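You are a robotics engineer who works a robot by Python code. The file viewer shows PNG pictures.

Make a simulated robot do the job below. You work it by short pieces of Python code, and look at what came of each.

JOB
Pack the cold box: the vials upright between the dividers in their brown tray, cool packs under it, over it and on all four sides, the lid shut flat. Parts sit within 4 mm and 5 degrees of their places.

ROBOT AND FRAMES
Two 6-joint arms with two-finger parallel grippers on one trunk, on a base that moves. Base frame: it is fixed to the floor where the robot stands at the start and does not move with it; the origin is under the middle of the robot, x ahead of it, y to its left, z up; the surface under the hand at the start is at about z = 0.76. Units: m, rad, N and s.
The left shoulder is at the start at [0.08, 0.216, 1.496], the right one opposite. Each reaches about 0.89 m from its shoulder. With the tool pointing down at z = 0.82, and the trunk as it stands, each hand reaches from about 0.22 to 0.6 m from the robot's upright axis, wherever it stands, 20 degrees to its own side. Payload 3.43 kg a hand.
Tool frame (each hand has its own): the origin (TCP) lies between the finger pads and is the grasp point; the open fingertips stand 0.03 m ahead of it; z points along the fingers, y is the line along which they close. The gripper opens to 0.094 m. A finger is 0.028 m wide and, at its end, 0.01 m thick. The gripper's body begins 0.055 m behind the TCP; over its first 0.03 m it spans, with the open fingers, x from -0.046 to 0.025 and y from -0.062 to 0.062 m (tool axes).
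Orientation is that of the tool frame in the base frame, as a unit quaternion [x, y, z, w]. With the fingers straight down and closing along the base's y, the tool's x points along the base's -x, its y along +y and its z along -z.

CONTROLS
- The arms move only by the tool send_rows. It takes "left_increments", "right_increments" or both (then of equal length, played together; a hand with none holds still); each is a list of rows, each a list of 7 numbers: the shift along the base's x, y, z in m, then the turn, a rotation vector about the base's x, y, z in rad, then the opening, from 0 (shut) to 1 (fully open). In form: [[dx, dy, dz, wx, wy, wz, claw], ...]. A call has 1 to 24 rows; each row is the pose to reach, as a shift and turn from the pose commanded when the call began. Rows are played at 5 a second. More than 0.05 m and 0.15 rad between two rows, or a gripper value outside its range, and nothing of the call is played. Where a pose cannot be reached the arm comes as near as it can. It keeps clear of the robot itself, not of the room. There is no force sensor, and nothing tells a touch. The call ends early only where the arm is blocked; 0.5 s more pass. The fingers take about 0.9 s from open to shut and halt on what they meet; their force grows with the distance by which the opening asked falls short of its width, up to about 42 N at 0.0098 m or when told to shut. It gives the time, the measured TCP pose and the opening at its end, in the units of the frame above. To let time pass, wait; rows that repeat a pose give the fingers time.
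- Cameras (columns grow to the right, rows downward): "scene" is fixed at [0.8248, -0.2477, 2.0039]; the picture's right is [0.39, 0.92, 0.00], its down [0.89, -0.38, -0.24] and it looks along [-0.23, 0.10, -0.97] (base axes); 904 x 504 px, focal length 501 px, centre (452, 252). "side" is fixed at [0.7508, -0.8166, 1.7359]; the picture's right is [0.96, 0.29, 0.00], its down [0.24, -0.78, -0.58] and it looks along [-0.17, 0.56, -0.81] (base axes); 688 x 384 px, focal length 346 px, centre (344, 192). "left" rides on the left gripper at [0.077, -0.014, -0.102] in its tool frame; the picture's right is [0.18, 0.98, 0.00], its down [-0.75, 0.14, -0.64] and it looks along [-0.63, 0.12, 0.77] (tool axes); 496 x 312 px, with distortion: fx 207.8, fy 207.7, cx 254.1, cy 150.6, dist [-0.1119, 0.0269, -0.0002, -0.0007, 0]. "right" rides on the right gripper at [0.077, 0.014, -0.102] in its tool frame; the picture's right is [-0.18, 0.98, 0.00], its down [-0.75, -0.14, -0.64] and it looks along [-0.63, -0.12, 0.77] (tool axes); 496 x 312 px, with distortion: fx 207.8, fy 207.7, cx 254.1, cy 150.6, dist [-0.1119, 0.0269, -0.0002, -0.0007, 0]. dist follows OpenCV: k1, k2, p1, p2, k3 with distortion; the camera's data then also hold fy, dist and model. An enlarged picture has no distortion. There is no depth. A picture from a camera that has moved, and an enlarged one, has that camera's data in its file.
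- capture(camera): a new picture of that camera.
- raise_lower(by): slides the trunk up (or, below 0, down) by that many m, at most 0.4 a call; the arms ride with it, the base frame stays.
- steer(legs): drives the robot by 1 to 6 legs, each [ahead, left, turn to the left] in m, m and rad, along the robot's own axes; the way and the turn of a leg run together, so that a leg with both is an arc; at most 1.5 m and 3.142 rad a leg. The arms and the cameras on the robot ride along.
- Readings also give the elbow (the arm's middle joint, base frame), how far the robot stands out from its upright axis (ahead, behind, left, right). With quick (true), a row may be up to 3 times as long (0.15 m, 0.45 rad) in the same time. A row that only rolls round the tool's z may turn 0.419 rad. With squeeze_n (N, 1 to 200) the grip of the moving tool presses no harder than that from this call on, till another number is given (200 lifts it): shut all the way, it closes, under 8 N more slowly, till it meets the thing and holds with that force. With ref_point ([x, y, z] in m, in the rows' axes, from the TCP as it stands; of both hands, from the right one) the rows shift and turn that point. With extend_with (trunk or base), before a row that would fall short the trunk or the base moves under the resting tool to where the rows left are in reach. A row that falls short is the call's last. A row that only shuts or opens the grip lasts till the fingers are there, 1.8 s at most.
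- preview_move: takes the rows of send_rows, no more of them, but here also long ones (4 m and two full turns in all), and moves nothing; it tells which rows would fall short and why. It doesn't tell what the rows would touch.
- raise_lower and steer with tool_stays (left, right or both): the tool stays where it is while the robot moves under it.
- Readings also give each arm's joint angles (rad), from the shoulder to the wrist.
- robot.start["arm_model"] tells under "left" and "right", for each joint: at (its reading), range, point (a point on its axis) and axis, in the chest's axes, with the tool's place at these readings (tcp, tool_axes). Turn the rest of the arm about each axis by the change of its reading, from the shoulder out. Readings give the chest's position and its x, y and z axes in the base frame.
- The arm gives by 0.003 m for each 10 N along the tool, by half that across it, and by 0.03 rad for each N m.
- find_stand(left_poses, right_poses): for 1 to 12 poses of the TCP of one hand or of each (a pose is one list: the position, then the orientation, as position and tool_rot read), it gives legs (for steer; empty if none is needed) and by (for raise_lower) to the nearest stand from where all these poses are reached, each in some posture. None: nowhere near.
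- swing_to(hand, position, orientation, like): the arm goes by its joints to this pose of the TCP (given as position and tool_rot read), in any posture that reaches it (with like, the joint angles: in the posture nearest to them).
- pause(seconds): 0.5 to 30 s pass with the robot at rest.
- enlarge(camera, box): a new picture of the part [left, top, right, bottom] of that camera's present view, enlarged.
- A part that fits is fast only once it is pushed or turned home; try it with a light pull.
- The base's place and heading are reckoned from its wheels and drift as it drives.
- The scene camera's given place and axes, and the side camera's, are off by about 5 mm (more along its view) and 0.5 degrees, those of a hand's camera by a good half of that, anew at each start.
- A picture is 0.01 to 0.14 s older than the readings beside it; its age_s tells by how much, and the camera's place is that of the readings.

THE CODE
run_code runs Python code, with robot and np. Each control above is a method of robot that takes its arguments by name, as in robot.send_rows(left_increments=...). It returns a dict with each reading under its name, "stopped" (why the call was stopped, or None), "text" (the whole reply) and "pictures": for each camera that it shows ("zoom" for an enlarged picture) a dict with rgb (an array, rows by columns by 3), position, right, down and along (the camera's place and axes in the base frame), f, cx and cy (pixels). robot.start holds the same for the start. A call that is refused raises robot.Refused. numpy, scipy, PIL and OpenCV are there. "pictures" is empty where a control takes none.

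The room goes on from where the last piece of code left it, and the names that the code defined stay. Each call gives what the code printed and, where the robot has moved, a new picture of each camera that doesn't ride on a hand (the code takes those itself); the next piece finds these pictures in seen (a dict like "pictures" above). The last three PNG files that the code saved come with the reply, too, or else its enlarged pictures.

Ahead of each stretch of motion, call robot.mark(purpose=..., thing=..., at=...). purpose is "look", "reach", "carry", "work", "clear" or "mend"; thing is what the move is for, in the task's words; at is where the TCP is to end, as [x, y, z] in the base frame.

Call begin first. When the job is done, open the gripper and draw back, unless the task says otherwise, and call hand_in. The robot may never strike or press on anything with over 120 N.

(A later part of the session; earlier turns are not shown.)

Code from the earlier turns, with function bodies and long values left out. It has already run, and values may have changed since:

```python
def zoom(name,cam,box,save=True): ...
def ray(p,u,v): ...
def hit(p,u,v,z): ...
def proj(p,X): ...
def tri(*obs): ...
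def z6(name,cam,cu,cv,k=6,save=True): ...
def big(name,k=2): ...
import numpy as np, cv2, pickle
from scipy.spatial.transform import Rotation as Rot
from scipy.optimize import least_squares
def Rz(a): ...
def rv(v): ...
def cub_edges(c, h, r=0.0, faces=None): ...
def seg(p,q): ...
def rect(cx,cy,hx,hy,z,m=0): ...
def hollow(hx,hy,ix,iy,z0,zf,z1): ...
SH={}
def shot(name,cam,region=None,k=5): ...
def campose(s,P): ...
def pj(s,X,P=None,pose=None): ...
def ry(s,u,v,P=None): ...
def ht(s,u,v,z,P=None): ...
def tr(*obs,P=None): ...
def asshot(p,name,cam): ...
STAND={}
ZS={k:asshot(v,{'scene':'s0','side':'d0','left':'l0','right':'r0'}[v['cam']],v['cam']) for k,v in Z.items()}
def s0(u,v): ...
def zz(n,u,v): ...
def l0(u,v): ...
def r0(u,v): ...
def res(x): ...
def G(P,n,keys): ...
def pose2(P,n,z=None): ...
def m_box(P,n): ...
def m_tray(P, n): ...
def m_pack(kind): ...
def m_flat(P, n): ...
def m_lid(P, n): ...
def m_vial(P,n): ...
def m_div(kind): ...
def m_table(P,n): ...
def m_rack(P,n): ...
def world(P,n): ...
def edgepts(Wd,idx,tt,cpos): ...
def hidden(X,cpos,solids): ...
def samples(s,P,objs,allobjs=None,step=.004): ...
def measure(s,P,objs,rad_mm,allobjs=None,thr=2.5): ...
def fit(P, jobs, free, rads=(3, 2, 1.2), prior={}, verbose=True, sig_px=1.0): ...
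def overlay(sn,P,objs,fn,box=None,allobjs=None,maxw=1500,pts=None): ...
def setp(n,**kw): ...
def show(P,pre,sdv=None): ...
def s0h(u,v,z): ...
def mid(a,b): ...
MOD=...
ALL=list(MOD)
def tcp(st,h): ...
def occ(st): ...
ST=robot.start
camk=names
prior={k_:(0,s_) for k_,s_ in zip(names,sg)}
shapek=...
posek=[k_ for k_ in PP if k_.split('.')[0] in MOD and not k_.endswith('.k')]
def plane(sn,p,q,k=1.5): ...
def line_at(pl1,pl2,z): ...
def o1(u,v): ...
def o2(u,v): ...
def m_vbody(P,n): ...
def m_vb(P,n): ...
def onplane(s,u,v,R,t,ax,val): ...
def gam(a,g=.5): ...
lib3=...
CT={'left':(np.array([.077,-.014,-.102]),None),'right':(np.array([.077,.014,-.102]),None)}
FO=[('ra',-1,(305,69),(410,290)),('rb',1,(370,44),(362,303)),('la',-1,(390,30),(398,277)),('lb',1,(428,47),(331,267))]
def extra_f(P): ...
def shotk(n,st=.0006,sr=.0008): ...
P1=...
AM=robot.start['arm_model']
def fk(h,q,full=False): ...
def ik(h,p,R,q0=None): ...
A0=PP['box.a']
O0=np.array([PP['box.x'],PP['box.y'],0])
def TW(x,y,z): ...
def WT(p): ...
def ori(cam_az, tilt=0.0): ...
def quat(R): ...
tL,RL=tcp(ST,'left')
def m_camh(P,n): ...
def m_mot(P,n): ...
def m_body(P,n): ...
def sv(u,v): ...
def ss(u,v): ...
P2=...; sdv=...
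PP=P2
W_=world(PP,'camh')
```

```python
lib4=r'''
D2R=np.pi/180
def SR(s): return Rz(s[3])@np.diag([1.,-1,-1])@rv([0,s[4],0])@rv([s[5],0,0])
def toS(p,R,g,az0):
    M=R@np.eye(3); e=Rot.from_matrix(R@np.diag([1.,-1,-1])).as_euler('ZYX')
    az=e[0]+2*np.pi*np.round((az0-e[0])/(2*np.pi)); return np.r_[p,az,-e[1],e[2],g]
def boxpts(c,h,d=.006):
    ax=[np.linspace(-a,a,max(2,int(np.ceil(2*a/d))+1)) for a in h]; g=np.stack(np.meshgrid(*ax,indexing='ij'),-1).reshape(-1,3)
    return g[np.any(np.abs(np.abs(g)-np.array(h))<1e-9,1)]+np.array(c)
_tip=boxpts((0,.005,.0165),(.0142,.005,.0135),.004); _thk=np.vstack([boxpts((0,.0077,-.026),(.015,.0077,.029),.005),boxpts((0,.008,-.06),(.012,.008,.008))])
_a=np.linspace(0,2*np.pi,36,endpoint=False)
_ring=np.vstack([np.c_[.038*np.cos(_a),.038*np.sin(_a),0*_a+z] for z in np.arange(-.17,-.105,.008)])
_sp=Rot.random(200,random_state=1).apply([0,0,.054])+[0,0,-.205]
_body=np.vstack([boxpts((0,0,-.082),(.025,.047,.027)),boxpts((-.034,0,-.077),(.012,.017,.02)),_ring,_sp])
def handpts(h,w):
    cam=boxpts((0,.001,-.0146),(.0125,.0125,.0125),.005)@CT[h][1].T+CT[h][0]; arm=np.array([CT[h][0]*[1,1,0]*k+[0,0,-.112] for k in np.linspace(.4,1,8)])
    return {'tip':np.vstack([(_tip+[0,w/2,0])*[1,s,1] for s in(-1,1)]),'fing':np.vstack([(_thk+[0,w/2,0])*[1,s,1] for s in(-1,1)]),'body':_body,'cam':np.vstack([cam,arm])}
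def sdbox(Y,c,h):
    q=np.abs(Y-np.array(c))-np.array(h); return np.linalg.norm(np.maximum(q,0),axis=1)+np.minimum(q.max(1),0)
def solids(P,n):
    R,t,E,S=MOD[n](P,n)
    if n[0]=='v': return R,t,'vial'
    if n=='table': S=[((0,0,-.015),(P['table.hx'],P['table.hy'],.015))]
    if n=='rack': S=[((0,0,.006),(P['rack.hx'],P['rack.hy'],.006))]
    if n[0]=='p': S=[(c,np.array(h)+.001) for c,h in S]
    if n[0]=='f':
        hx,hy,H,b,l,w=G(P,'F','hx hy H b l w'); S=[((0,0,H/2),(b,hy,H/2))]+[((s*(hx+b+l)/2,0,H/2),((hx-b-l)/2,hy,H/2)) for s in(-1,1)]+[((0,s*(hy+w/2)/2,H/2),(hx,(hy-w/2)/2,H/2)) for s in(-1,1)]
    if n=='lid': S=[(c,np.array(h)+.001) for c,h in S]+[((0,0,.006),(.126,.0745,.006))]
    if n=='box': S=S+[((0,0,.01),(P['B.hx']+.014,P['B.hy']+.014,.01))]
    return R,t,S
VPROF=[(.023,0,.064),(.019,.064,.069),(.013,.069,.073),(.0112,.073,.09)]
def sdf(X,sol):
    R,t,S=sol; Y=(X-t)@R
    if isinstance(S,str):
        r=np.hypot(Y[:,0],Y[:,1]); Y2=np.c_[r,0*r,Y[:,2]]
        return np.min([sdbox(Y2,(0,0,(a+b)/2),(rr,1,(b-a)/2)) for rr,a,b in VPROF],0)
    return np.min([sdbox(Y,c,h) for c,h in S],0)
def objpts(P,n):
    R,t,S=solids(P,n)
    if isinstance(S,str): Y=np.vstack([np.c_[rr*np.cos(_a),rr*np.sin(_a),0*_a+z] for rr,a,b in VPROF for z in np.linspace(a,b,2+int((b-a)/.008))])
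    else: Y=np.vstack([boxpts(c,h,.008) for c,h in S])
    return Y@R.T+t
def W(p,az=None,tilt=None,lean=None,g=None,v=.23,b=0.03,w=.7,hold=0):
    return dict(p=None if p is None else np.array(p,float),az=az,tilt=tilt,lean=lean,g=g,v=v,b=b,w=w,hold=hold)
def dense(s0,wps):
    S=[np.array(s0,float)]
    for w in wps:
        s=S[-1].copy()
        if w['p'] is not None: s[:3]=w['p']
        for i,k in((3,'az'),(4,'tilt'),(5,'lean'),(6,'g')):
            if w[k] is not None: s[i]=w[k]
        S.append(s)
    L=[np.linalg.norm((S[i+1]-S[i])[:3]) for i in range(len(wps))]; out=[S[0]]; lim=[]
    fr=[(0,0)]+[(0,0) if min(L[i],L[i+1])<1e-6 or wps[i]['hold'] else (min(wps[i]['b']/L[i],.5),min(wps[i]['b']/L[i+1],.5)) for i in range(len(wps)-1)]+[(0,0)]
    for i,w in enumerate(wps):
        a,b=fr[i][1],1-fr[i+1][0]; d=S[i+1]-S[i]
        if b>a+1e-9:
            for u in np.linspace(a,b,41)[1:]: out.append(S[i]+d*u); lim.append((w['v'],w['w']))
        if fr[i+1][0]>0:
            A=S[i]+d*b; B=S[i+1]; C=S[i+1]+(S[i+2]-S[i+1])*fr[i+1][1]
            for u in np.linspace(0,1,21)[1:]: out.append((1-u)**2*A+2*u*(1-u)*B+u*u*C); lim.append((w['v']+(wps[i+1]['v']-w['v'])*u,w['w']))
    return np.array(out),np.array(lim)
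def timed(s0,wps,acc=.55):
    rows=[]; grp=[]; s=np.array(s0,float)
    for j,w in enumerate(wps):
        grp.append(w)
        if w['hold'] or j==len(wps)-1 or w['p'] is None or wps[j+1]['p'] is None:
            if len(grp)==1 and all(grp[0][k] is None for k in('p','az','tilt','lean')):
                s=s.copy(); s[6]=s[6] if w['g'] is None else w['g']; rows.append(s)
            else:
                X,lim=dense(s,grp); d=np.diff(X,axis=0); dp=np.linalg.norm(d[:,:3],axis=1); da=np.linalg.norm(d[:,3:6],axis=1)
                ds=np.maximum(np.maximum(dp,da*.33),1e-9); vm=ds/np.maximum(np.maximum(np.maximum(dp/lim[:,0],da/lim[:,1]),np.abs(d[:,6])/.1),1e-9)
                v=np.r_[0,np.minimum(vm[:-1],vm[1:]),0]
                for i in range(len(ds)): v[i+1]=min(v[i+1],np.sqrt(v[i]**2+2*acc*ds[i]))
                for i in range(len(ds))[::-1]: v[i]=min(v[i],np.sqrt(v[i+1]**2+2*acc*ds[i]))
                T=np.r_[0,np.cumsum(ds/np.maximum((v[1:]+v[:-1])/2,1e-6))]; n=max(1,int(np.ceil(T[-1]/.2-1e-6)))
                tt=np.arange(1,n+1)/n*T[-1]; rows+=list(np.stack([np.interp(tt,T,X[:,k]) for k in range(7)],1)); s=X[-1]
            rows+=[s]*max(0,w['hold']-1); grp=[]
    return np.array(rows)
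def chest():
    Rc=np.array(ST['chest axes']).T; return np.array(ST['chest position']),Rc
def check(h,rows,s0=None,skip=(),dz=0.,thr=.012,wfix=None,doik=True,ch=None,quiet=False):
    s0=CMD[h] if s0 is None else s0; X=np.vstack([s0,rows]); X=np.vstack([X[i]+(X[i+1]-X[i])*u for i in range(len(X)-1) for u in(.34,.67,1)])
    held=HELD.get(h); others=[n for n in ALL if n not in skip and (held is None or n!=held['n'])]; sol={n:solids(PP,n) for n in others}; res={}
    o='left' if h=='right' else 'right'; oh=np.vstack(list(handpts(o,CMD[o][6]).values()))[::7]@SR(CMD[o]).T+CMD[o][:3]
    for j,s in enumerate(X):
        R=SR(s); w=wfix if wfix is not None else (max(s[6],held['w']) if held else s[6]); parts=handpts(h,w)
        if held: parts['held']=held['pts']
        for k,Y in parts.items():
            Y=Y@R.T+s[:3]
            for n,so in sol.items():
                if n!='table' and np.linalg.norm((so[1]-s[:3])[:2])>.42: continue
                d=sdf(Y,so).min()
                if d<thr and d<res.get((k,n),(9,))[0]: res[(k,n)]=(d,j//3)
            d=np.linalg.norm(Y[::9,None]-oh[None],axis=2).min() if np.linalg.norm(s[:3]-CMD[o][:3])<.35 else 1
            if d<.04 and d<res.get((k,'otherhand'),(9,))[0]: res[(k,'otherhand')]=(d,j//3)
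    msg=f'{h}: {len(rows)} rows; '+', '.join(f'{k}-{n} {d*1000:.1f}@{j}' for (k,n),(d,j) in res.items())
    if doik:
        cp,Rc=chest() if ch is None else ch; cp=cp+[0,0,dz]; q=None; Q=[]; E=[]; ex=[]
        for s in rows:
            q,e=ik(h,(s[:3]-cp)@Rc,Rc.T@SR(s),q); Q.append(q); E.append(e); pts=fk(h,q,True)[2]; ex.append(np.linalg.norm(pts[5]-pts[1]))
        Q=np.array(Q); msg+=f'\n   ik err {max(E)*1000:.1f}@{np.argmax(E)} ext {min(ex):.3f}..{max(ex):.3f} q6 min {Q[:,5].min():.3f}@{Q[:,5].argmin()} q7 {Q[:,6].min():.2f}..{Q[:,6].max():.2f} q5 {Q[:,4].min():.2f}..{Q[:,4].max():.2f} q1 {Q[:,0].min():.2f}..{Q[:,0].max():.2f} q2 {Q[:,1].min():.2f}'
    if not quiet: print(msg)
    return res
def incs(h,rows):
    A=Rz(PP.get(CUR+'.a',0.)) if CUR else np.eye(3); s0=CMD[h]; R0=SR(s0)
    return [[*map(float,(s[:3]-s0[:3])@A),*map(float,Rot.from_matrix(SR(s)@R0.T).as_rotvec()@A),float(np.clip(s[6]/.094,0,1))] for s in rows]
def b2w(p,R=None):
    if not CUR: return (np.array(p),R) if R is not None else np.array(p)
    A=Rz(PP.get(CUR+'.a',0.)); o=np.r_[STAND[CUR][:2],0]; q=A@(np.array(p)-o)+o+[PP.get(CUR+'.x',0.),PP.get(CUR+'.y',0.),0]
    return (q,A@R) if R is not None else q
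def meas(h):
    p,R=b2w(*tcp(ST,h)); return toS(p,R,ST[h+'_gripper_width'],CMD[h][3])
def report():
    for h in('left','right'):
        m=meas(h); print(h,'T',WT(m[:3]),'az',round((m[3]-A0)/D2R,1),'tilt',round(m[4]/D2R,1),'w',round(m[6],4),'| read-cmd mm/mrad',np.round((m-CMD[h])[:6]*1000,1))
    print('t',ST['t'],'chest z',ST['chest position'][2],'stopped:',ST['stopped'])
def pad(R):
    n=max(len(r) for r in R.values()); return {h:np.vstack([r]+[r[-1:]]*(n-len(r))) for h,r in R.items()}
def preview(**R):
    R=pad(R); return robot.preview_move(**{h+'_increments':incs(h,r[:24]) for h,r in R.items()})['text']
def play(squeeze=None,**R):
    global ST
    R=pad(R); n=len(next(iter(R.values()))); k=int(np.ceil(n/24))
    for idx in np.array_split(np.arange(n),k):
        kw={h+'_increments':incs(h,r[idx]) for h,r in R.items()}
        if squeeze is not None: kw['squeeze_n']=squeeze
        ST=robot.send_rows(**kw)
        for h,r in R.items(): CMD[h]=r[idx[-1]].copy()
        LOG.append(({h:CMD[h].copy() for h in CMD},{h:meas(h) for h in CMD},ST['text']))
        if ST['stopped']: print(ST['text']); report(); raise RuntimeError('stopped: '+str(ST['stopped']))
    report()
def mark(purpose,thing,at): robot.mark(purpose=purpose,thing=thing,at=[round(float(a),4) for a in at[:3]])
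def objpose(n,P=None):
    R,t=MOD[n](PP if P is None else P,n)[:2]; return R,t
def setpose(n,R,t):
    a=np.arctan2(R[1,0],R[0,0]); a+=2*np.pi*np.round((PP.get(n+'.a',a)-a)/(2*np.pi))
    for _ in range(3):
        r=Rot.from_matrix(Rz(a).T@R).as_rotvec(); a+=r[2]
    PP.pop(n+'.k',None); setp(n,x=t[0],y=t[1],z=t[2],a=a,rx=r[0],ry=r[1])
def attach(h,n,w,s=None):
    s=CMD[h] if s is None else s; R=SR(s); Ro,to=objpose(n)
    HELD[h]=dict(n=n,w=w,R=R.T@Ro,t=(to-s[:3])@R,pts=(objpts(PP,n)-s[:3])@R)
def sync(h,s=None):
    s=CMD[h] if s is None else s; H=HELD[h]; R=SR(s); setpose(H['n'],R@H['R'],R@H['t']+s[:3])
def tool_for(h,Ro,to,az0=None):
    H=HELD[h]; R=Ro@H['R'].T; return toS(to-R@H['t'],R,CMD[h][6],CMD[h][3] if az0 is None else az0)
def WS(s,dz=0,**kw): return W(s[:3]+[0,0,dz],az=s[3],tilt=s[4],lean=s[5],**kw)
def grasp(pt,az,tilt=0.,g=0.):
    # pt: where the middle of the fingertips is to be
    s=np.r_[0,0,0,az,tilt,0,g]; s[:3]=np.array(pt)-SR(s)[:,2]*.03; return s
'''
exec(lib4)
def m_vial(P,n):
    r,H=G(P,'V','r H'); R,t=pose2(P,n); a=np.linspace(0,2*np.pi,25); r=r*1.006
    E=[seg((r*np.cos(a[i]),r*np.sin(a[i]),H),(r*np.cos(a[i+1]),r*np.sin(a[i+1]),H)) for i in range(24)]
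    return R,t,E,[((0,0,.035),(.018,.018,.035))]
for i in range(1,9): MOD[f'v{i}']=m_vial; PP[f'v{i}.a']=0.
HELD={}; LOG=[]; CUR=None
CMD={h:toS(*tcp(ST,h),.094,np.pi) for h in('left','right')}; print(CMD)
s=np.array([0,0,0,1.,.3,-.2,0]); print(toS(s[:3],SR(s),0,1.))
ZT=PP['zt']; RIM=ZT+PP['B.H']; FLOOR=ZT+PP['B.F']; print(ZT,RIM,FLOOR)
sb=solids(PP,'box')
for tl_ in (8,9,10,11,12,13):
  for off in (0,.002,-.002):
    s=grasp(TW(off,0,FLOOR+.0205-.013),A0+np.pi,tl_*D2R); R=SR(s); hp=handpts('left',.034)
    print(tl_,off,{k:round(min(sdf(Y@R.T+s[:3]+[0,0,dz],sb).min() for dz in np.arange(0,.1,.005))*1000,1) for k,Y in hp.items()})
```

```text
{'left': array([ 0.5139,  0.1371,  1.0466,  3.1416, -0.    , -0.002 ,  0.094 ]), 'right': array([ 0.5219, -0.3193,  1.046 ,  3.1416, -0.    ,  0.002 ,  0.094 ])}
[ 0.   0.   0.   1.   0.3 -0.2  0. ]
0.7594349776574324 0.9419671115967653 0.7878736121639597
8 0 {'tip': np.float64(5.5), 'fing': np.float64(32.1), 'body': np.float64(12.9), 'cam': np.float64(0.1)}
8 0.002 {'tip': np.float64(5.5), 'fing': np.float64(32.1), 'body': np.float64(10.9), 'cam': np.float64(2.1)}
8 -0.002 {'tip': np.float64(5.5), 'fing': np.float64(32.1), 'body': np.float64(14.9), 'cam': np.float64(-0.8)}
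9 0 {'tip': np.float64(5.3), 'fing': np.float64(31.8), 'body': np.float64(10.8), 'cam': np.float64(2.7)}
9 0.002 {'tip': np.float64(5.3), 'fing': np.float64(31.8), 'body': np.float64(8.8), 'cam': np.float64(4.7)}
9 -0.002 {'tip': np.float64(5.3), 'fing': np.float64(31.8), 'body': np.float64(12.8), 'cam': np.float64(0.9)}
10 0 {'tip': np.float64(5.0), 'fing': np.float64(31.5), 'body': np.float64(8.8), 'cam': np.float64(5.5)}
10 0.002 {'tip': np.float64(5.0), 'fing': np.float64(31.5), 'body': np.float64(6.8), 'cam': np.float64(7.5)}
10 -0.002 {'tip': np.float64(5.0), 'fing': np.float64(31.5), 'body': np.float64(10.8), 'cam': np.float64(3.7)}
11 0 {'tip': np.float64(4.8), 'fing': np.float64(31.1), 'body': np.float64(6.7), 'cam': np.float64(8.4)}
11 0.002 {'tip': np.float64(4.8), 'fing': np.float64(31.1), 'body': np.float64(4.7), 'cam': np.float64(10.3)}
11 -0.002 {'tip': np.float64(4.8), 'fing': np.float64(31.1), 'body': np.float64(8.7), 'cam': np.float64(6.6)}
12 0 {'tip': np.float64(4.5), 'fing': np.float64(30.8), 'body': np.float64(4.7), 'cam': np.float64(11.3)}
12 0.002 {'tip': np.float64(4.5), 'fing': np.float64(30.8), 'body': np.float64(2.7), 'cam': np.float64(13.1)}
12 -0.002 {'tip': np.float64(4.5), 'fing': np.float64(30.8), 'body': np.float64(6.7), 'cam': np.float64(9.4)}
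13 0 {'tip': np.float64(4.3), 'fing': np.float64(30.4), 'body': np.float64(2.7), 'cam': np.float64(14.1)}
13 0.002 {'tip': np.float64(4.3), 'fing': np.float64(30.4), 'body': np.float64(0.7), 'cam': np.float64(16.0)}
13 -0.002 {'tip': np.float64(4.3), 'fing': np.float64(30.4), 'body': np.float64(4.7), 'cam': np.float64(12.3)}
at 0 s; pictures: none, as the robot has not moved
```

```python
def hrange(h,s,st):
    ok=[]
    for Hs in np.arange(1.20,1.511,.01):
        cp=TW(st[0],st[1],Hs); Rc=Rz(A0+st[2]); q,e=ik(h,(s[:3]-cp)@Rc,Rc.T@SR(s)); pts=fk(h,q,True)[2]
        if e<2e-4 and np.linalg.norm(pts[5]-pts[1])<.672: ok.append((Hs,q))
    return (round(ok[0][0],2),round(ok[-1][0],2),ok[-1][1].round(2)) if ok else None
def g_(x,y,z,az,t): return grasp(TW(x,y,z),A0+az*D2R,t*D2R)
FT=FLOOR+.0205
ops=[('left','f1 pick',g_(-.017,.314,.787,275.5,10.5)),('left','f1 over',g_(0,0,RIM+.016,180,10.5)),('left','f1 over2',g_(0,.16,RIM+.016,225,10.5)),('left','f1 place',g_(0,0,FT-.013,180,10.5)),
('left','ps2 pick',g_(.407,.228,.842,180,-20)),('left','ps2 pick25',g_(.407,.228,.842,180,-25)),('left','ps2 over',g_(0,.09,RIM+.092,180,-20)),('left','ps2 place',g_(0,.1,FT+.083,180,-20)),('left','push',g_(0,-.05,FT+.02,180,0)),
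('left','pl2 pick',g_(.016,.461,.842,180,-20)),('left','pl2 over',g_(.048,0,RIM+.092,90,-20)),('left','pl2 over near',g_(-.048,0,RIM+.092,90,-20)),('left','spread',g_(0,0,FT+.02,90,0)),
('left','lid pick',g_(.385,.394,.80,170,-20)),('left','lid pick25',g_(.385,.394,.80,170,-25)),('left','lid over',g_(0,0,RIM+.05,90,-20)),
('left','v5',g_(.355,.157,.836,180,-25)),('left','v8',g_(.135,.548,.836,220,-20)),('left','v6',g_(-.09,.539,.836,230,-20)),('left','v over',g_(-.025,.077,RIM+.087,180,-20)),('left','v over90',g_(-.025,.077,RIM+.087,90,-20)),
('right','ps1 pick',g_(.158,-.449,.842,181,-15)),('right','ps1 over',g_(0,-.1,RIM+.092,180,-15)),('right','pl1 pick',g_(.128,-.533,.842,180,-20)),('right','pl1 over',g_(-.048,0,RIM+.092,270,-20)),('right','pl1 over far',g_(.048,0,RIM+.092,270,-20)),
('right','dl pick',g_(.366,-.33,.812,90,-20)),('right','dl pick0',g_(.366,-.33,.812,90,0)),('right','dl over',g_(.095,-.283,.886,180,-20)),('right','d3 pick',g_(.326,-.305,.812,90,0)),('right','d2 pick',g_(.286,-.305,.812,90,0)),('right','d1 pick',g_(.246,-.305,.812,90,0)),('right','d over far',g_(.146,-.258,.886,90,0)),('right','d over near',g_(.044,-.258,.886,90,0)),
('right','tray pick',g_(.095,-.283,.785,180,0)),('right','tray over',g_(0,0,RIM+.035,270,0)),('right','tray place',g_(0,0,FT+.025,270,0)),
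('right','v3',g_(-.094,-.25,.836,180,-20)),('right','v2',g_(-.084,-.416,.836,150,-20)),('right','v4',g_(.292,-.477,.836,160,-25))]
for h,n,s in ops: print(h,n,hrange(h,s,(-.33,-.015,0)))
```

```text
left f1 pick (np.float64(1.31), np.float64(1.51), array([ 0.6 , -0.14,  0.  ,  1.42,  0.16, -1.37,  1.03]))
left f1 over (np.float64(1.5), np.float64(1.51), array([-0.6 ,  0.  ,  0.  ,  1.81,  0.11, -1.97,  0.64]))
left f1 over2 (np.float64(1.49), np.float64(1.51), array([-0.04, -0.2 ,  0.  ,  2.02,  0.14, -1.94,  0.87]))
left f1 place (np.float64(1.34), np.float64(1.51), array([-0.6 ,  0.07,  0.  ,  1.22,  0.1 , -1.44,  0.58]))
left ps2 pick (np.float64(1.2), np.float64(1.4), array([ 0.05,  0.74,  0.  ,  0.64,  0.02, -1.03, -0.05]))
left ps2 pick25 (np.float64(1.2), np.float64(1.42), array([ 0.05,  0.68,  0.  ,  0.66,  0.03, -0.91, -0.06]))
left ps2 over (np.float64(1.43), np.float64(1.51), array([-0.58, -0.39,  0.  ,  2.37, -0.19, -1.69,  0.53]))
left ps2 place (np.float64(1.3), np.float64(1.51), array([-0.53, -0.43,  0.  ,  1.95, -0.19, -1.22,  0.57]))
left push (np.float64(1.33), np.float64(1.51), array([-0.79,  0.03,  0.  ,  1.39,  0.  , -1.42,  0.79]))
left pl2 pick (np.float64(1.26), np.float64(1.51), array([ 0.95, -0.07,  0.  ,  1.49,  0.3 , -1.23, -1.02]))
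left pl2 over (np.float64(1.47), np.float64(1.51), array([-0.38, -0.04,  0.  ,  2.08,  0.34, -1.88, -1.06]))
left pl2 over near (np.float64(1.46), np.float64(1.51), array([-0.54, -0.29,  0.  ,  2.3 ,  0.31, -1.82, -0.93]))
left spread (np.float64(1.33), np.float64(1.51), array([-0.68, -0.07,  0.  ,  1.49,  0.  , -1.43, -0.9 ]))
left lid pick (np.float64(1.2), np.float64(1.33), array([ 0.36,  0.79,  0.  ,  0.63,  0.19, -1.13, -0.59]))
left lid pick25 (np.float64(1.2), np.float64(1.35), array([ 0.37,  0.74,  0.  ,  0.64,  0.26, -1.02, -0.64]))
left lid over (np.float64(1.43), np.float64(1.51), array([-0.45, -0.2 ,  0.  ,  2.09,  0.32, -1.73, -1.05]))
left v5 (np.float64(1.2), np.float64(1.48), array([-0.09,  0.55,  0.  ,  0.67, -0.05, -0.79,  0.11]))
left v8 (np.float64(1.2), np.float64(1.51), array([ 0.74,  0.3 ,  0.  ,  1.01,  0.02, -0.96, -0.05]))
left v6 (np.float64(1.23), np.float64(1.51), array([ 1.2 , -0.13,  0.  ,  1.53,  0.12, -1.08, -0.37]))
left v over (np.float64(1.44), np.float64(1.51), array([-0.71, -0.43,  0.  ,  2.38, -0.23, -1.68,  0.65]))
left v over90 (np.float64(1.48), np.float64(1.51), array([-0.19, -0.31,  0.  ,  2.3 ,  0.36, -1.9 , -1.25]))
right ps1 pick (np.float64(1.24), np.float64(1.51), array([ 0.56,  0.19,  0.  ,  1.2 ,  0.15, -1.18, -0.62]))
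right ps1 over (np.float64(1.46), np.float64(1.51), array([-0.6 , -0.3 ,  0.  ,  2.33, -0.15, -1.81,  0.55]))
right pl1 pick (np.float64(1.22), np.float64(1.51), array([ 0.79,  0.24,  0.  ,  1.11,  0.27, -1.12, -0.88]))
right pl1 over (np.float64(1.46), np.float64(1.51), array([-0.64, -0.24,  0.  ,  2.26,  0.29, -1.8 , -0.84]))
right pl1 over far (np.float64(1.46), np.float64(1.51), array([-0.47, -0.01,  0.  ,  2.04,  0.32, -1.85, -0.99]))
right dl pick (np.float64(1.2), np.float64(1.29), array([ 0.03,  0.87,  0.  ,  0.65, -0.35, -1.51,  1.56]))
right dl pick0 (np.float64(1.2), np.float64(1.29), array([ 0.16,  0.91,  0.  ,  0.62,  0.  , -1.53,  1.41]))
right dl over (np.float64(1.28), np.float64(1.51), array([ 0.2 , -0.23,  0.  ,  1.79,  0.07, -1.21, -0.21]))
right d3 pick (np.float64(1.2), np.float64(1.38), array([ 0.13,  0.76,  0.  ,  0.63,  0.  , -1.38,  1.44]))
right d2 pick (np.float64(1.23), np.float64(1.44), array([ 0.14,  0.65,  0.  ,  0.64,  0.  , -1.28,  1.43]))
right d1 pick (np.float64(1.26), np.float64(1.49), array([ 0.15,  0.55,  0.  ,  0.63,  0.  , -1.18,  1.42]))
right d over far (np.float64(1.38), np.float64(1.51), array([ 0.07,  0.12,  0.  ,  1.46,  0.  , -1.58,  1.5 ]))
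right d over near (np.float64(1.39), np.float64(1.51), array([ 0.09, -0.17,  0.  ,  1.77,  0.  , -1.61,  1.48]))
right tray pick (np.float64(1.29), np.float64(1.51), array([ 0.15,  0.06,  0.  ,  1.21,  0.  , -1.27, -0.15]))
right tray over (np.float64(1.48), np.float64(1.51), array([-0.74, -0.03,  0.  ,  1.92,  0.  , -1.89, -0.83]))
right tray place (np.float64(1.33), np.float64(1.51), array([-0.74, -0.02,  0.  ,  1.46,  0.  , -1.44, -0.83]))
right v3 (np.float64(1.32), np.float64(1.51), array([ 0.25, -0.69,  0.  ,  1.89,  0.11, -0.86, -0.31]))
right v2 (np.float64(1.26), np.float64(1.51), array([ 0.98, -0.45,  0.  ,  1.78,  0.18, -1.02, -0.53]))
right v4 (np.float64(1.2), np.float64(1.5), array([ 0.44,  0.55,  0.  ,  0.61,  0.06, -0.72, -0.13]))
at 0 s; pictures: none, as the robot has not moved
```

```python
tg=TW(-.33,-.015,0); th=A0; d=Rz(-th/2)@tg/(np.sin(th/2)/(th/2)); print(tg,d)
mark('reach','cool pack for the bottom',tg+Rz(th)@CMD['left'][:3])
ST=robot.steer(legs=[[float(d[0]),float(d[1]),float(th)]]); print(ST['text'])
```

```text
[0.1889 0.0017 0.    ] [0.1875 0.0278 0.    ]
t: 2.6
left_position: [0.7172, -0.0101, 1.0475]
left_tool_rot: [0.139, 0.99, 0.0, 0.0]
left_gripper_width: 0.0941
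left_joint angles: [-0.18, 0.278, 0.0, 1.707, 0.0, -1.986, 0.18]
left_elbow: [0.4455, 0.1269, 1.1591]
right_position: [0.5979, -0.4509, 1.0476]
right_tool_rot: [0.142, 0.99, 0.0, 0.001]
right_gripper_width: 0.0941
right_joint angles: [0.232, 0.316, 0.0, 1.653, 0.0, -1.969, -0.232]
right_elbow: [0.3324, -0.3021, 1.1617]
trunk travel left (down, up): [-0.827, 0.013]
robot x, y, heading: [0.1862, 0.004, -0.281]
stands out: [0.568, 0.384, 0.338, 0.382]
chest position: [0.1854, 0.0008, 1.4949]
chest axes: [[0.9605, -0.2782, 0.001], [0.2782, 0.9605, 0.0001], [-0.001, 0.0002, 1.0]]
at 3 s; pictures: scene, side
```

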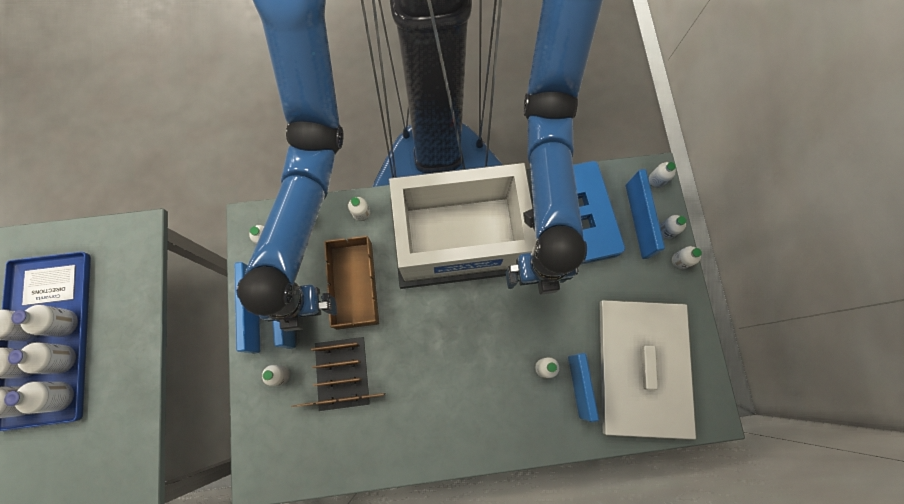

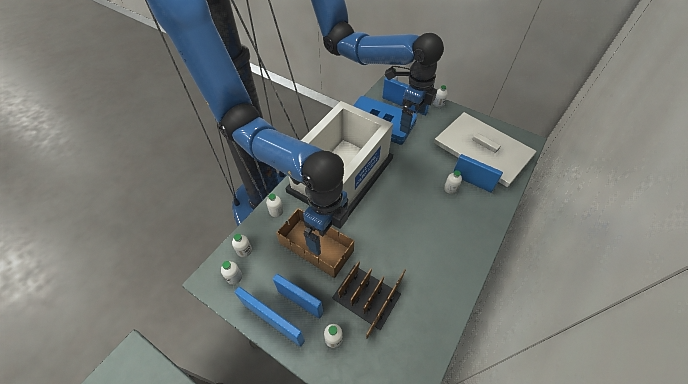

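```python
STAND['B1']=ST['robot x, y, heading']; CUR='B1'; setp('B1',x=0.,y=0.,a=0.)
def snap(name,cam,region=None,k=None):
    if region is None: region={'left':(0,0,496,210),'right':(0,0,496,210)}[cam]
    s=shot(name,cam,region,k or (3 if cam in('left','right') else 5)); s['stand']=CUR; s['st']=ST
    s['occ']=[(b2w(t,R)[1],b2w(t,R)[0],S_) for R,t,S_ in occ(ST)]; s['mask']=cv2.dilate((~s['valid']).astype(np.uint8),np.ones((13,13)))>0
    return s
snap('l1','left'); snap('r1','right'); snap('s1','scene',(225,160,560,420))
for h in('left','right'):
    t,R=tcp(ST,h); s=SH[h[0]+'1']; print(h,(s['pos']-t)@R, Rot.from_matrix((R.T@s['R'])@CT[h][1].T).as_rotvec())
P1,sdv=fit(PP,[(n,ALL,ALL) for n in ['l1','r1']],['B1.x','B1.y','B1.a']+shotk('l1')+shotk('r1'),rads=(8,6,4,3,2,1.5,1),prior=prior)
show(P1,'B1 l1 r1',sdv)
overlay('l1',P1,ALL,'o1.png'); overlay('r1',P1,ALL,'o2.png')
```

```text
left [ 0.0793 -0.0134 -0.1001] [-0.0027 -0.0002  0.0031]
right [ 0.0774  0.013  -0.1024] [ 0.0022  0.0006 -0.001 ]
l1/box:15:0.53 l1/tray:27:0.06 l1/pl2:38:0.21 l1/ps2:99:0.24 l1/f1:39:0.16 l1/f2:3:0.08 l1/lid:84:0.07 l1/table:22:0.39 l1/rack:47:1.14 l1/dl:53:0.11 l1/v5:24:0.30 l1/d1:3:0.12 l1/d2:14:0.16 l1/d3:27:0.19 r1/tray:100:0.07 r1/pl1:86:0.07 r1/ps1:88:0.13 r1/table:27:0.46 r1/rack:83:0.25 r1/dl:83:0.07 r1/v4:1:0.08 r1/d1:61:0.05 r1/d2:61:0.04 r1/d3:61:0.04
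B1 {'x': '0.0006~0.5', 'y': '0.0009~0.6', 'a': '0.0027~0.7'}
l1 {'0': '-0.0003~0.5', '1': '0.0008~0.4', '2': '-0.0004~0.3', '3': '-0.0008~0.7', '4': '-0.0007~0.6', '5': '-0.0004~0.6'}
r1 {'0': '0.0002~0.5', '1': '-0.0010~0.4', '2': '0.0005~0.4', '3': '0.0005~0.7', '4': '0.0002~0.7', '5': '-0.0004~0.6'}
at 3 s; pictures: o1.png, o2.png
```

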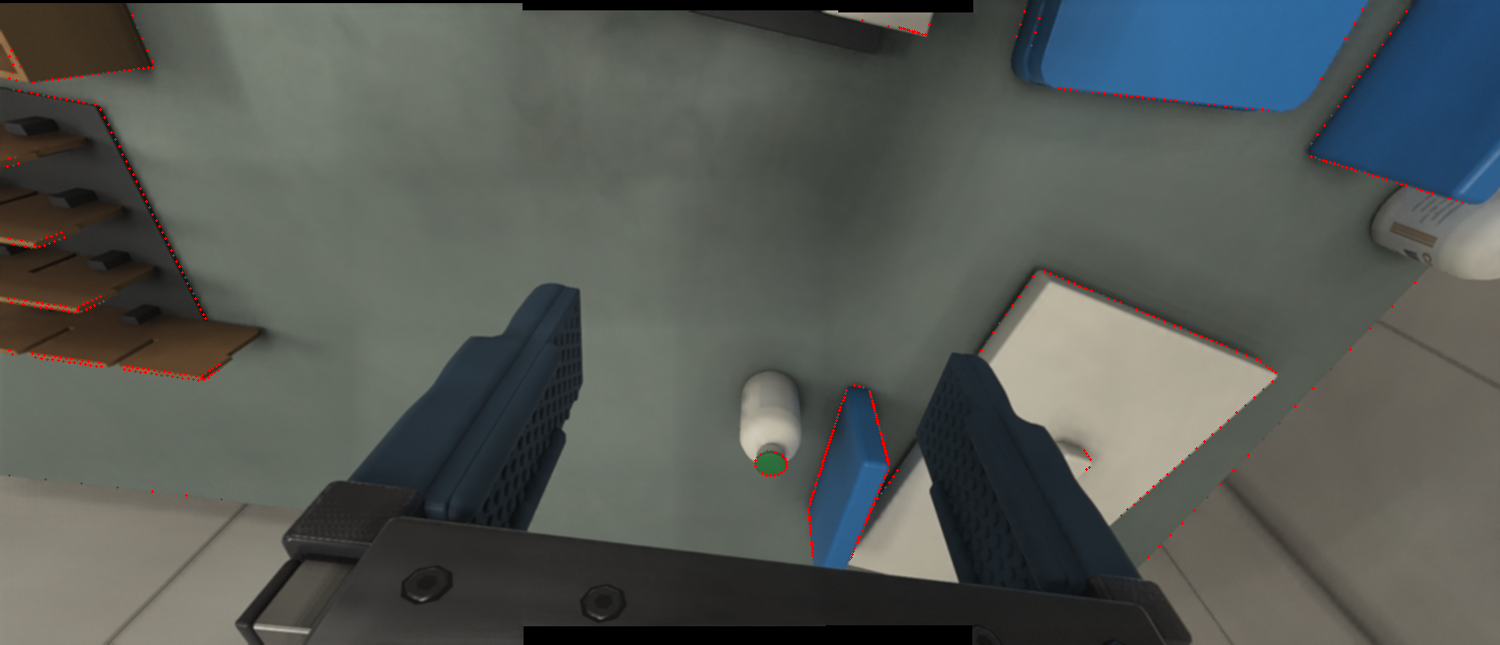

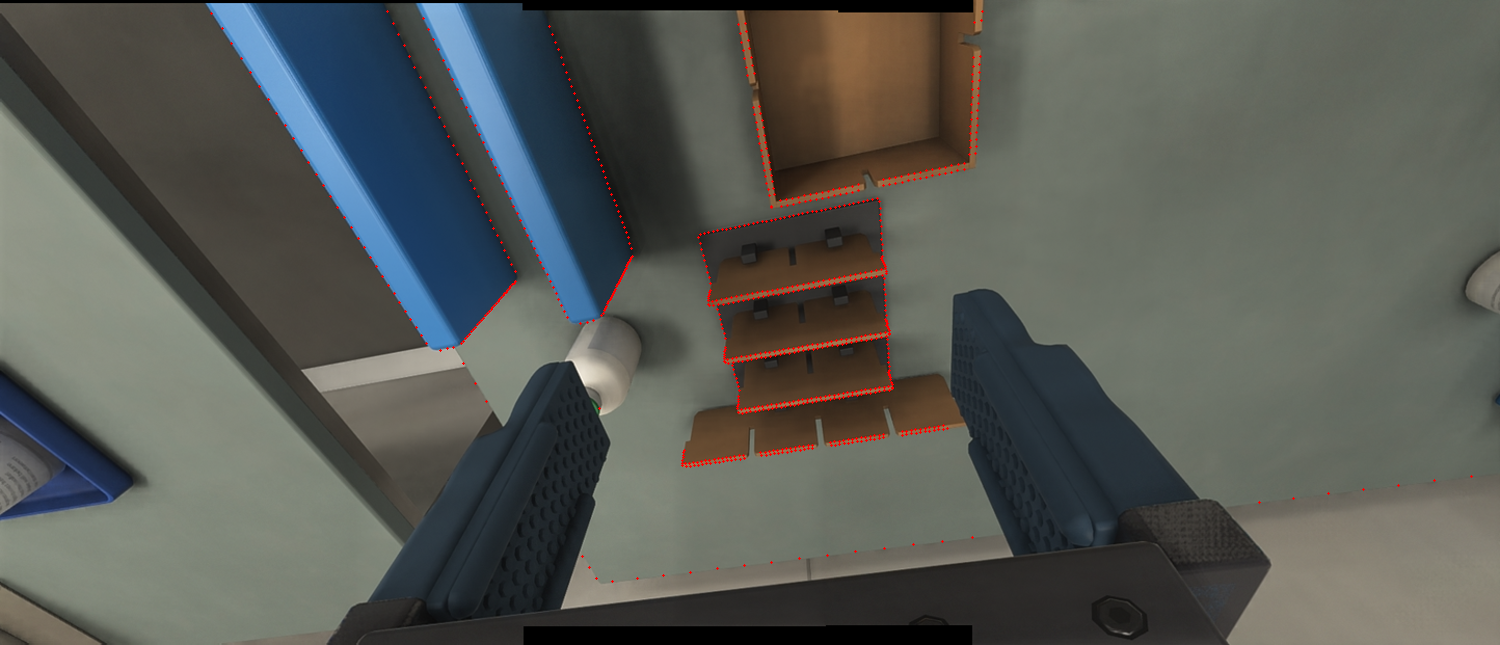

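```python
PP=P1
Mx=np.diag([1.,-1,1]); Mc=np.diag([-1.,1,1]); CTobs=[]
def addct(sn,st):
    s=SH[sn]; h=s['cam']; t,R=tcp(st,h); p=(s['pos']-t)@R; Q=R.T@s['R']
    if h=='right': p=Mx@p; Q=Mx@Q@Mc
    CTobs.append((p,Q))
def updct():
    Q=Rot.from_matrix([q for p,q in CTobs]).mean().as_matrix(); CT['left']=(CT['left'][0],Q); CT['right']=(CT['right'][0],Mx@Q@Mc)
    return np.mean([p for p,q in CTobs],0),np.std([p for p,q in CTobs],0),Q.T
for sn,st in [('l0',robot.start),('r0',robot.start),('l1',ST),('r1',ST)]: addct(sn,st)
print(updct())
def shotk(n,st=.0009,sr=.0013):
    ks=[f'{n}.{i}' for i in range(6)]
    for i,k_ in enumerate(ks): PP.setdefault(k_,0.); prior[k_]=(0,st if i<3 else sr)
    return ks
def vtcp(sn,P=None):
    P=PP if P is None else P; s=SH[sn]; h=s['cam']; pos,R=campose(s,P); d=np.array([P[f'{h}.{i}'] for i in range(6)])
    Rn=R@rv(d[3:]).T; Rt=Rn@CT[h][1].T; return toS(pos-Rn@d[:3]-Rt@CT[h][0],Rt,CMD[h][6],CMD[h][3])
CAL=[(n,ALL,ALL) for n in ['s0','d0','l0','r0','l1','r1','s1']]
def calib(extra_keys=[],rads=(1.5,1.0,1.0)):
    ks=camk+shapek+posek+['FG.x','FG.y','FG.z','B1.x','B1.y','B1.a']+sum([shotk(j[0]) for j in CAL if SH[j[0]]['cam'] in('left','right')],[])+extra_keys
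    return fit(PP,CAL,ks,rads=rads,prior=prior,extra=extra_f,verbose=False)
PP,sdv=calib(); show(PP,'zt scene side left right B1 l0 r0 l1 r1 FG B T box',sdv)
for h in CMD:
    print(meas(h),vtcp(h[0]+'1')); CMD[h]=(meas(h)+vtcp(h[0]+'1'))/2; CMD[h][4:6]=0; CMD[h][6]=.094
def refresh():
    global A0,O0,ZT,RIM,FLOOR,FT
    A0=PP['box.a']; O0=np.array([PP['box.x'],PP['box.y'],0]); ZT=PP['zt']; RIM=ZT+PP['B.H']; FLOOR=ZT+PP['B.F']; FT=FLOOR+.0202
refresh()
def top(n,H,loc=(0,0)):
    R,t=objpose(n); return t+R@np.array([loc[0],loc[1],H])
gL=grasp(top('f1',PP['F.H']-.013),PP['f1.a']+1.5*np.pi,10.5*D2R,.044)
gR=grasp(top('ps1',PP['SP.H']-.017),PP['ps1.a']+np.pi,-15*D2R,.044)
rl=timed(CMD['left'],[W(gL[:3]+[0,0,.16],az=gL[3]-.3,tilt=gL[4],g=.055,b=.09),WS(gL,.045,g=.044)])
rr=timed(CMD['right'],[W(gR[:3]+[0,0,.11],az=gR[3],tilt=gR[4],g=.06,b=.06),WS(gR,.045,g=.044)])
check('left',rl); check('right',rr); print(preview(left=rl,right=rr))
```

```text
(array([ 0.0776, -0.0133, -0.1014]), array([0.001 , 0.0006, 0.0011]), array([[ 0.1832,  0.9831,  0.0007],
       [-0.7539,  0.141 , -0.6417],
       [-0.6309,  0.117 ,  0.767 ]]))
zt {'zt': '0.7594~1.7'}
scene {'0': '0.0049~1.0', '1': '-0.0005~1.3', '2': '-0.0039~2.2', '3': '0.0005~0.7', '4': '0.0065~0.6', '5': '-0.0001~1.4'}
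side {'0': '0.0014~1.5', '1': '-0.0014~1.4', '2': '-0.0028~2.1', '3': '0.0036~0.5', '4': '-0.0022~1.0', '5': '-0.0057~1.3'}
left {'0': '0.0003~0.3', '1': '-0.0007~0.6', '2': '0.0007~1.4', '3': '-0.0026~1.3', '4': '0.0009~1.3', '5': '0.0017~1.3'}
right {'0': '0.0006~0.3', '1': '-0.0031~0.6', '2': '0.0050~1.3', '3': '0.0007~1.3', '4': '-0.0002~1.4', '5': '-0.0003~1.3'}
B1 {'x': '0.0006~1.0', 'y': '0.0009~1.1', 'a': '0.0028~1.3'}
l0 {'0': '0.0001~0.8', '1': '0.0002~0.7', '2': '-0.0003~0.6', '3': '0.0003~1.1', '4': '0.0006~1.1', '5': '0.0005~1.0'}
r0 {'0': '-0.0003~0.7', '1': '-0.0002~0.6', '2': '0.0002~0.6', '3': '-0.0002~1.1', '4': '-0.0002~1.1', '5': '0.0002~1.1'}
l1 {'0': '-0.0001~0.8', '1': '0.0007~0.7', '2': '-0.0005~0.6', '3': '-0.0008~1.1', '4': '-0.0005~1.1', '5': '0.0000~1.1'}
r1 {'0': '0.0000~0.8', '1': '-0.0008~0.7', '2': '0.0006~0.6', '3': '0.0004~1.1', '4': '0.0002~1.1', '5': '-0.0005~1.1'}
FG {'x': '0.0138~0.2', 'y': '0.0011~0.4', 'z': '0.0295~0.9'}
B {'hx': '0.1043~0.2', 'hy': '0.1559~0.3', 'ix': '0.0762~0.2', 'iy': '0.1277~0.3', 'H': '0.1825~0.5', 'F': '0.0284~0.4'}
T {'hx': '0.1047~0.2', 'hy': '0.0531~0.1', 'w': '0.0030~0.1', 'H': '0.0706~0.3', 'sp': 0.051, 'sw': 0.004, 'sd': 0.025}
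box {'x': '0.5105~0.9', 'y': '-0.0741~0.7', 'a': '-0.2765~1.5'}
[ 0.7178 -0.0077  1.0475  2.8654 -0.      0.      0.0941] [ 0.7161 -0.0068  1.0465  2.8634 -0.0013 -0.0008  0.094 ]
[ 0.5997 -0.4488  1.0476  2.8595 -0.002  -0.0003  0.0941] [ 0.5988 -0.4495  1.047   2.8604 -0.001   0.0013  0.094 ]
left: 15 rows; 
   ik err 3.9@4 ext 0.433..0.515 q6 min -2.007@6 q7 0.20..1.06 q5 0.00..0.16 q1 -0.16..0.61 q2 -0.20
right: 7 rows; 
   ik err 0.0@6 ext 0.510..0.562 q6 min -1.949@0 q7 -0.59..-0.25 q5 0.00..0.14 q1 0.24..0.55 q2 0.16
left hand would fall short: row 4, 5, 6 (row 4: joint 5 at its end (1 is at the shoulder); short by 0.009 m and 0.052 rad; another posture of the arm reaches the last pose; with extend_with the robot looks for a place from which the rows are in reach)
at 3 s; pictures: scene, side
```

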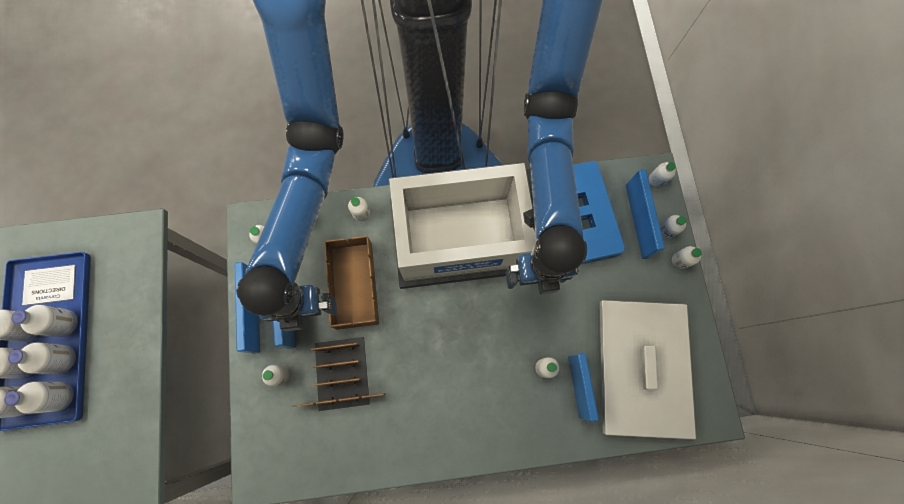

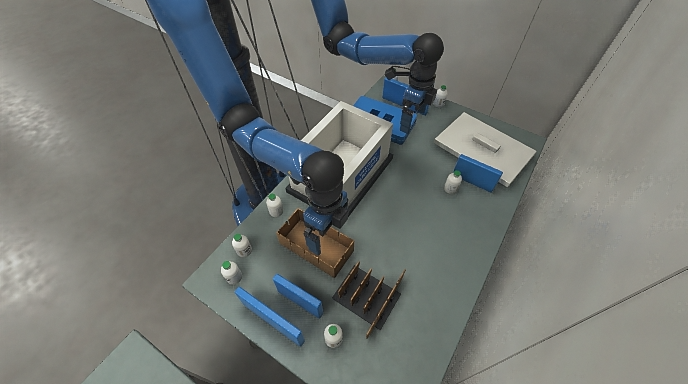

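```python
rl=timed(CMD['left'],[W(gL[:3]+[0,0,.14],az=gL[3]-.45,tilt=2*D2R,g=.055,b=.08),WS(gL,.045,g=.044)])
check('left',rl); pv=preview(left=rl,right=rr); print(pv)
if 'every row' in pv:
    mark('reach','cool packs (bottom and short side)',rl[-1]); play(left=rl,right=rr)
    snap('l2','left'); snap('r2','right')
    for sn in('l2','r2'): addct(sn,ST)
    P1,sdv=fit(PP,[(n,ALL,ALL) for n in ['l2','r2']],shotk('l2')+shotk('r2'),rads=(4,3,2,1.5,1),prior={}); show(P1,'l2 r2',sdv)
    overlay('l2',P1,ALL,'o1.png'); overlay('r2',P1,ALL,'o2.png')
```

```text
left: 15 rows; 
   ik err 0.0@7 ext 0.430..0.515 q6 min -1.990@0 q7 0.20..1.06 q5 0.00..0.16 q1 -0.16..0.61 q2 -0.22
every row is in reach
left T [-0.016   0.3191  0.8602] az 275.4 tilt 10.4 w 0.0443 | read-cmd mm/mrad [ 1.3 -0.7 -1.7 -2.3 -1.2 -0.2]
right T [ 0.1513 -0.4479  0.916 ] az 181.4 tilt -14.8 w 0.0445 | read-cmd mm/mrad [ 1.3  0.8 -1.1 -0.3  3.2 -0.8]
t 5.9 chest z 1.4946 stopped: None
l2/f1:121:0.13 l2/lid:29:0.04 l2/table:1:0.28 r2/tray:120:0.04 r2/pl1:58:0.10 r2/ps1:86:0.30 r2/table:6:0.84 r2/rack:23:0.32 r2/dl:54:0.10 r2/v4:19:0.26 r2/d1:45:0.08 r2/d2:35:0.04 r2/d3:25:0.05
l2 {'0': '0.0046~0.4', '1': '-0.0004~0.6', '2': '-0.0000~0.2', '3': '-0.0036~3.1', '4': '-0.0116~1.1', '5': '-0.0043~2.3'}
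r2 {'0': '-0.0006~0.3', '1': '0.0003~0.3', '2': '-0.0001~0.3', '3': '0.0007~1.2', '4': '-0.0003~1.2', '5': '-0.0014~0.9'}
at 6 s; pictures: scene, side, o1.png, o2.png
```

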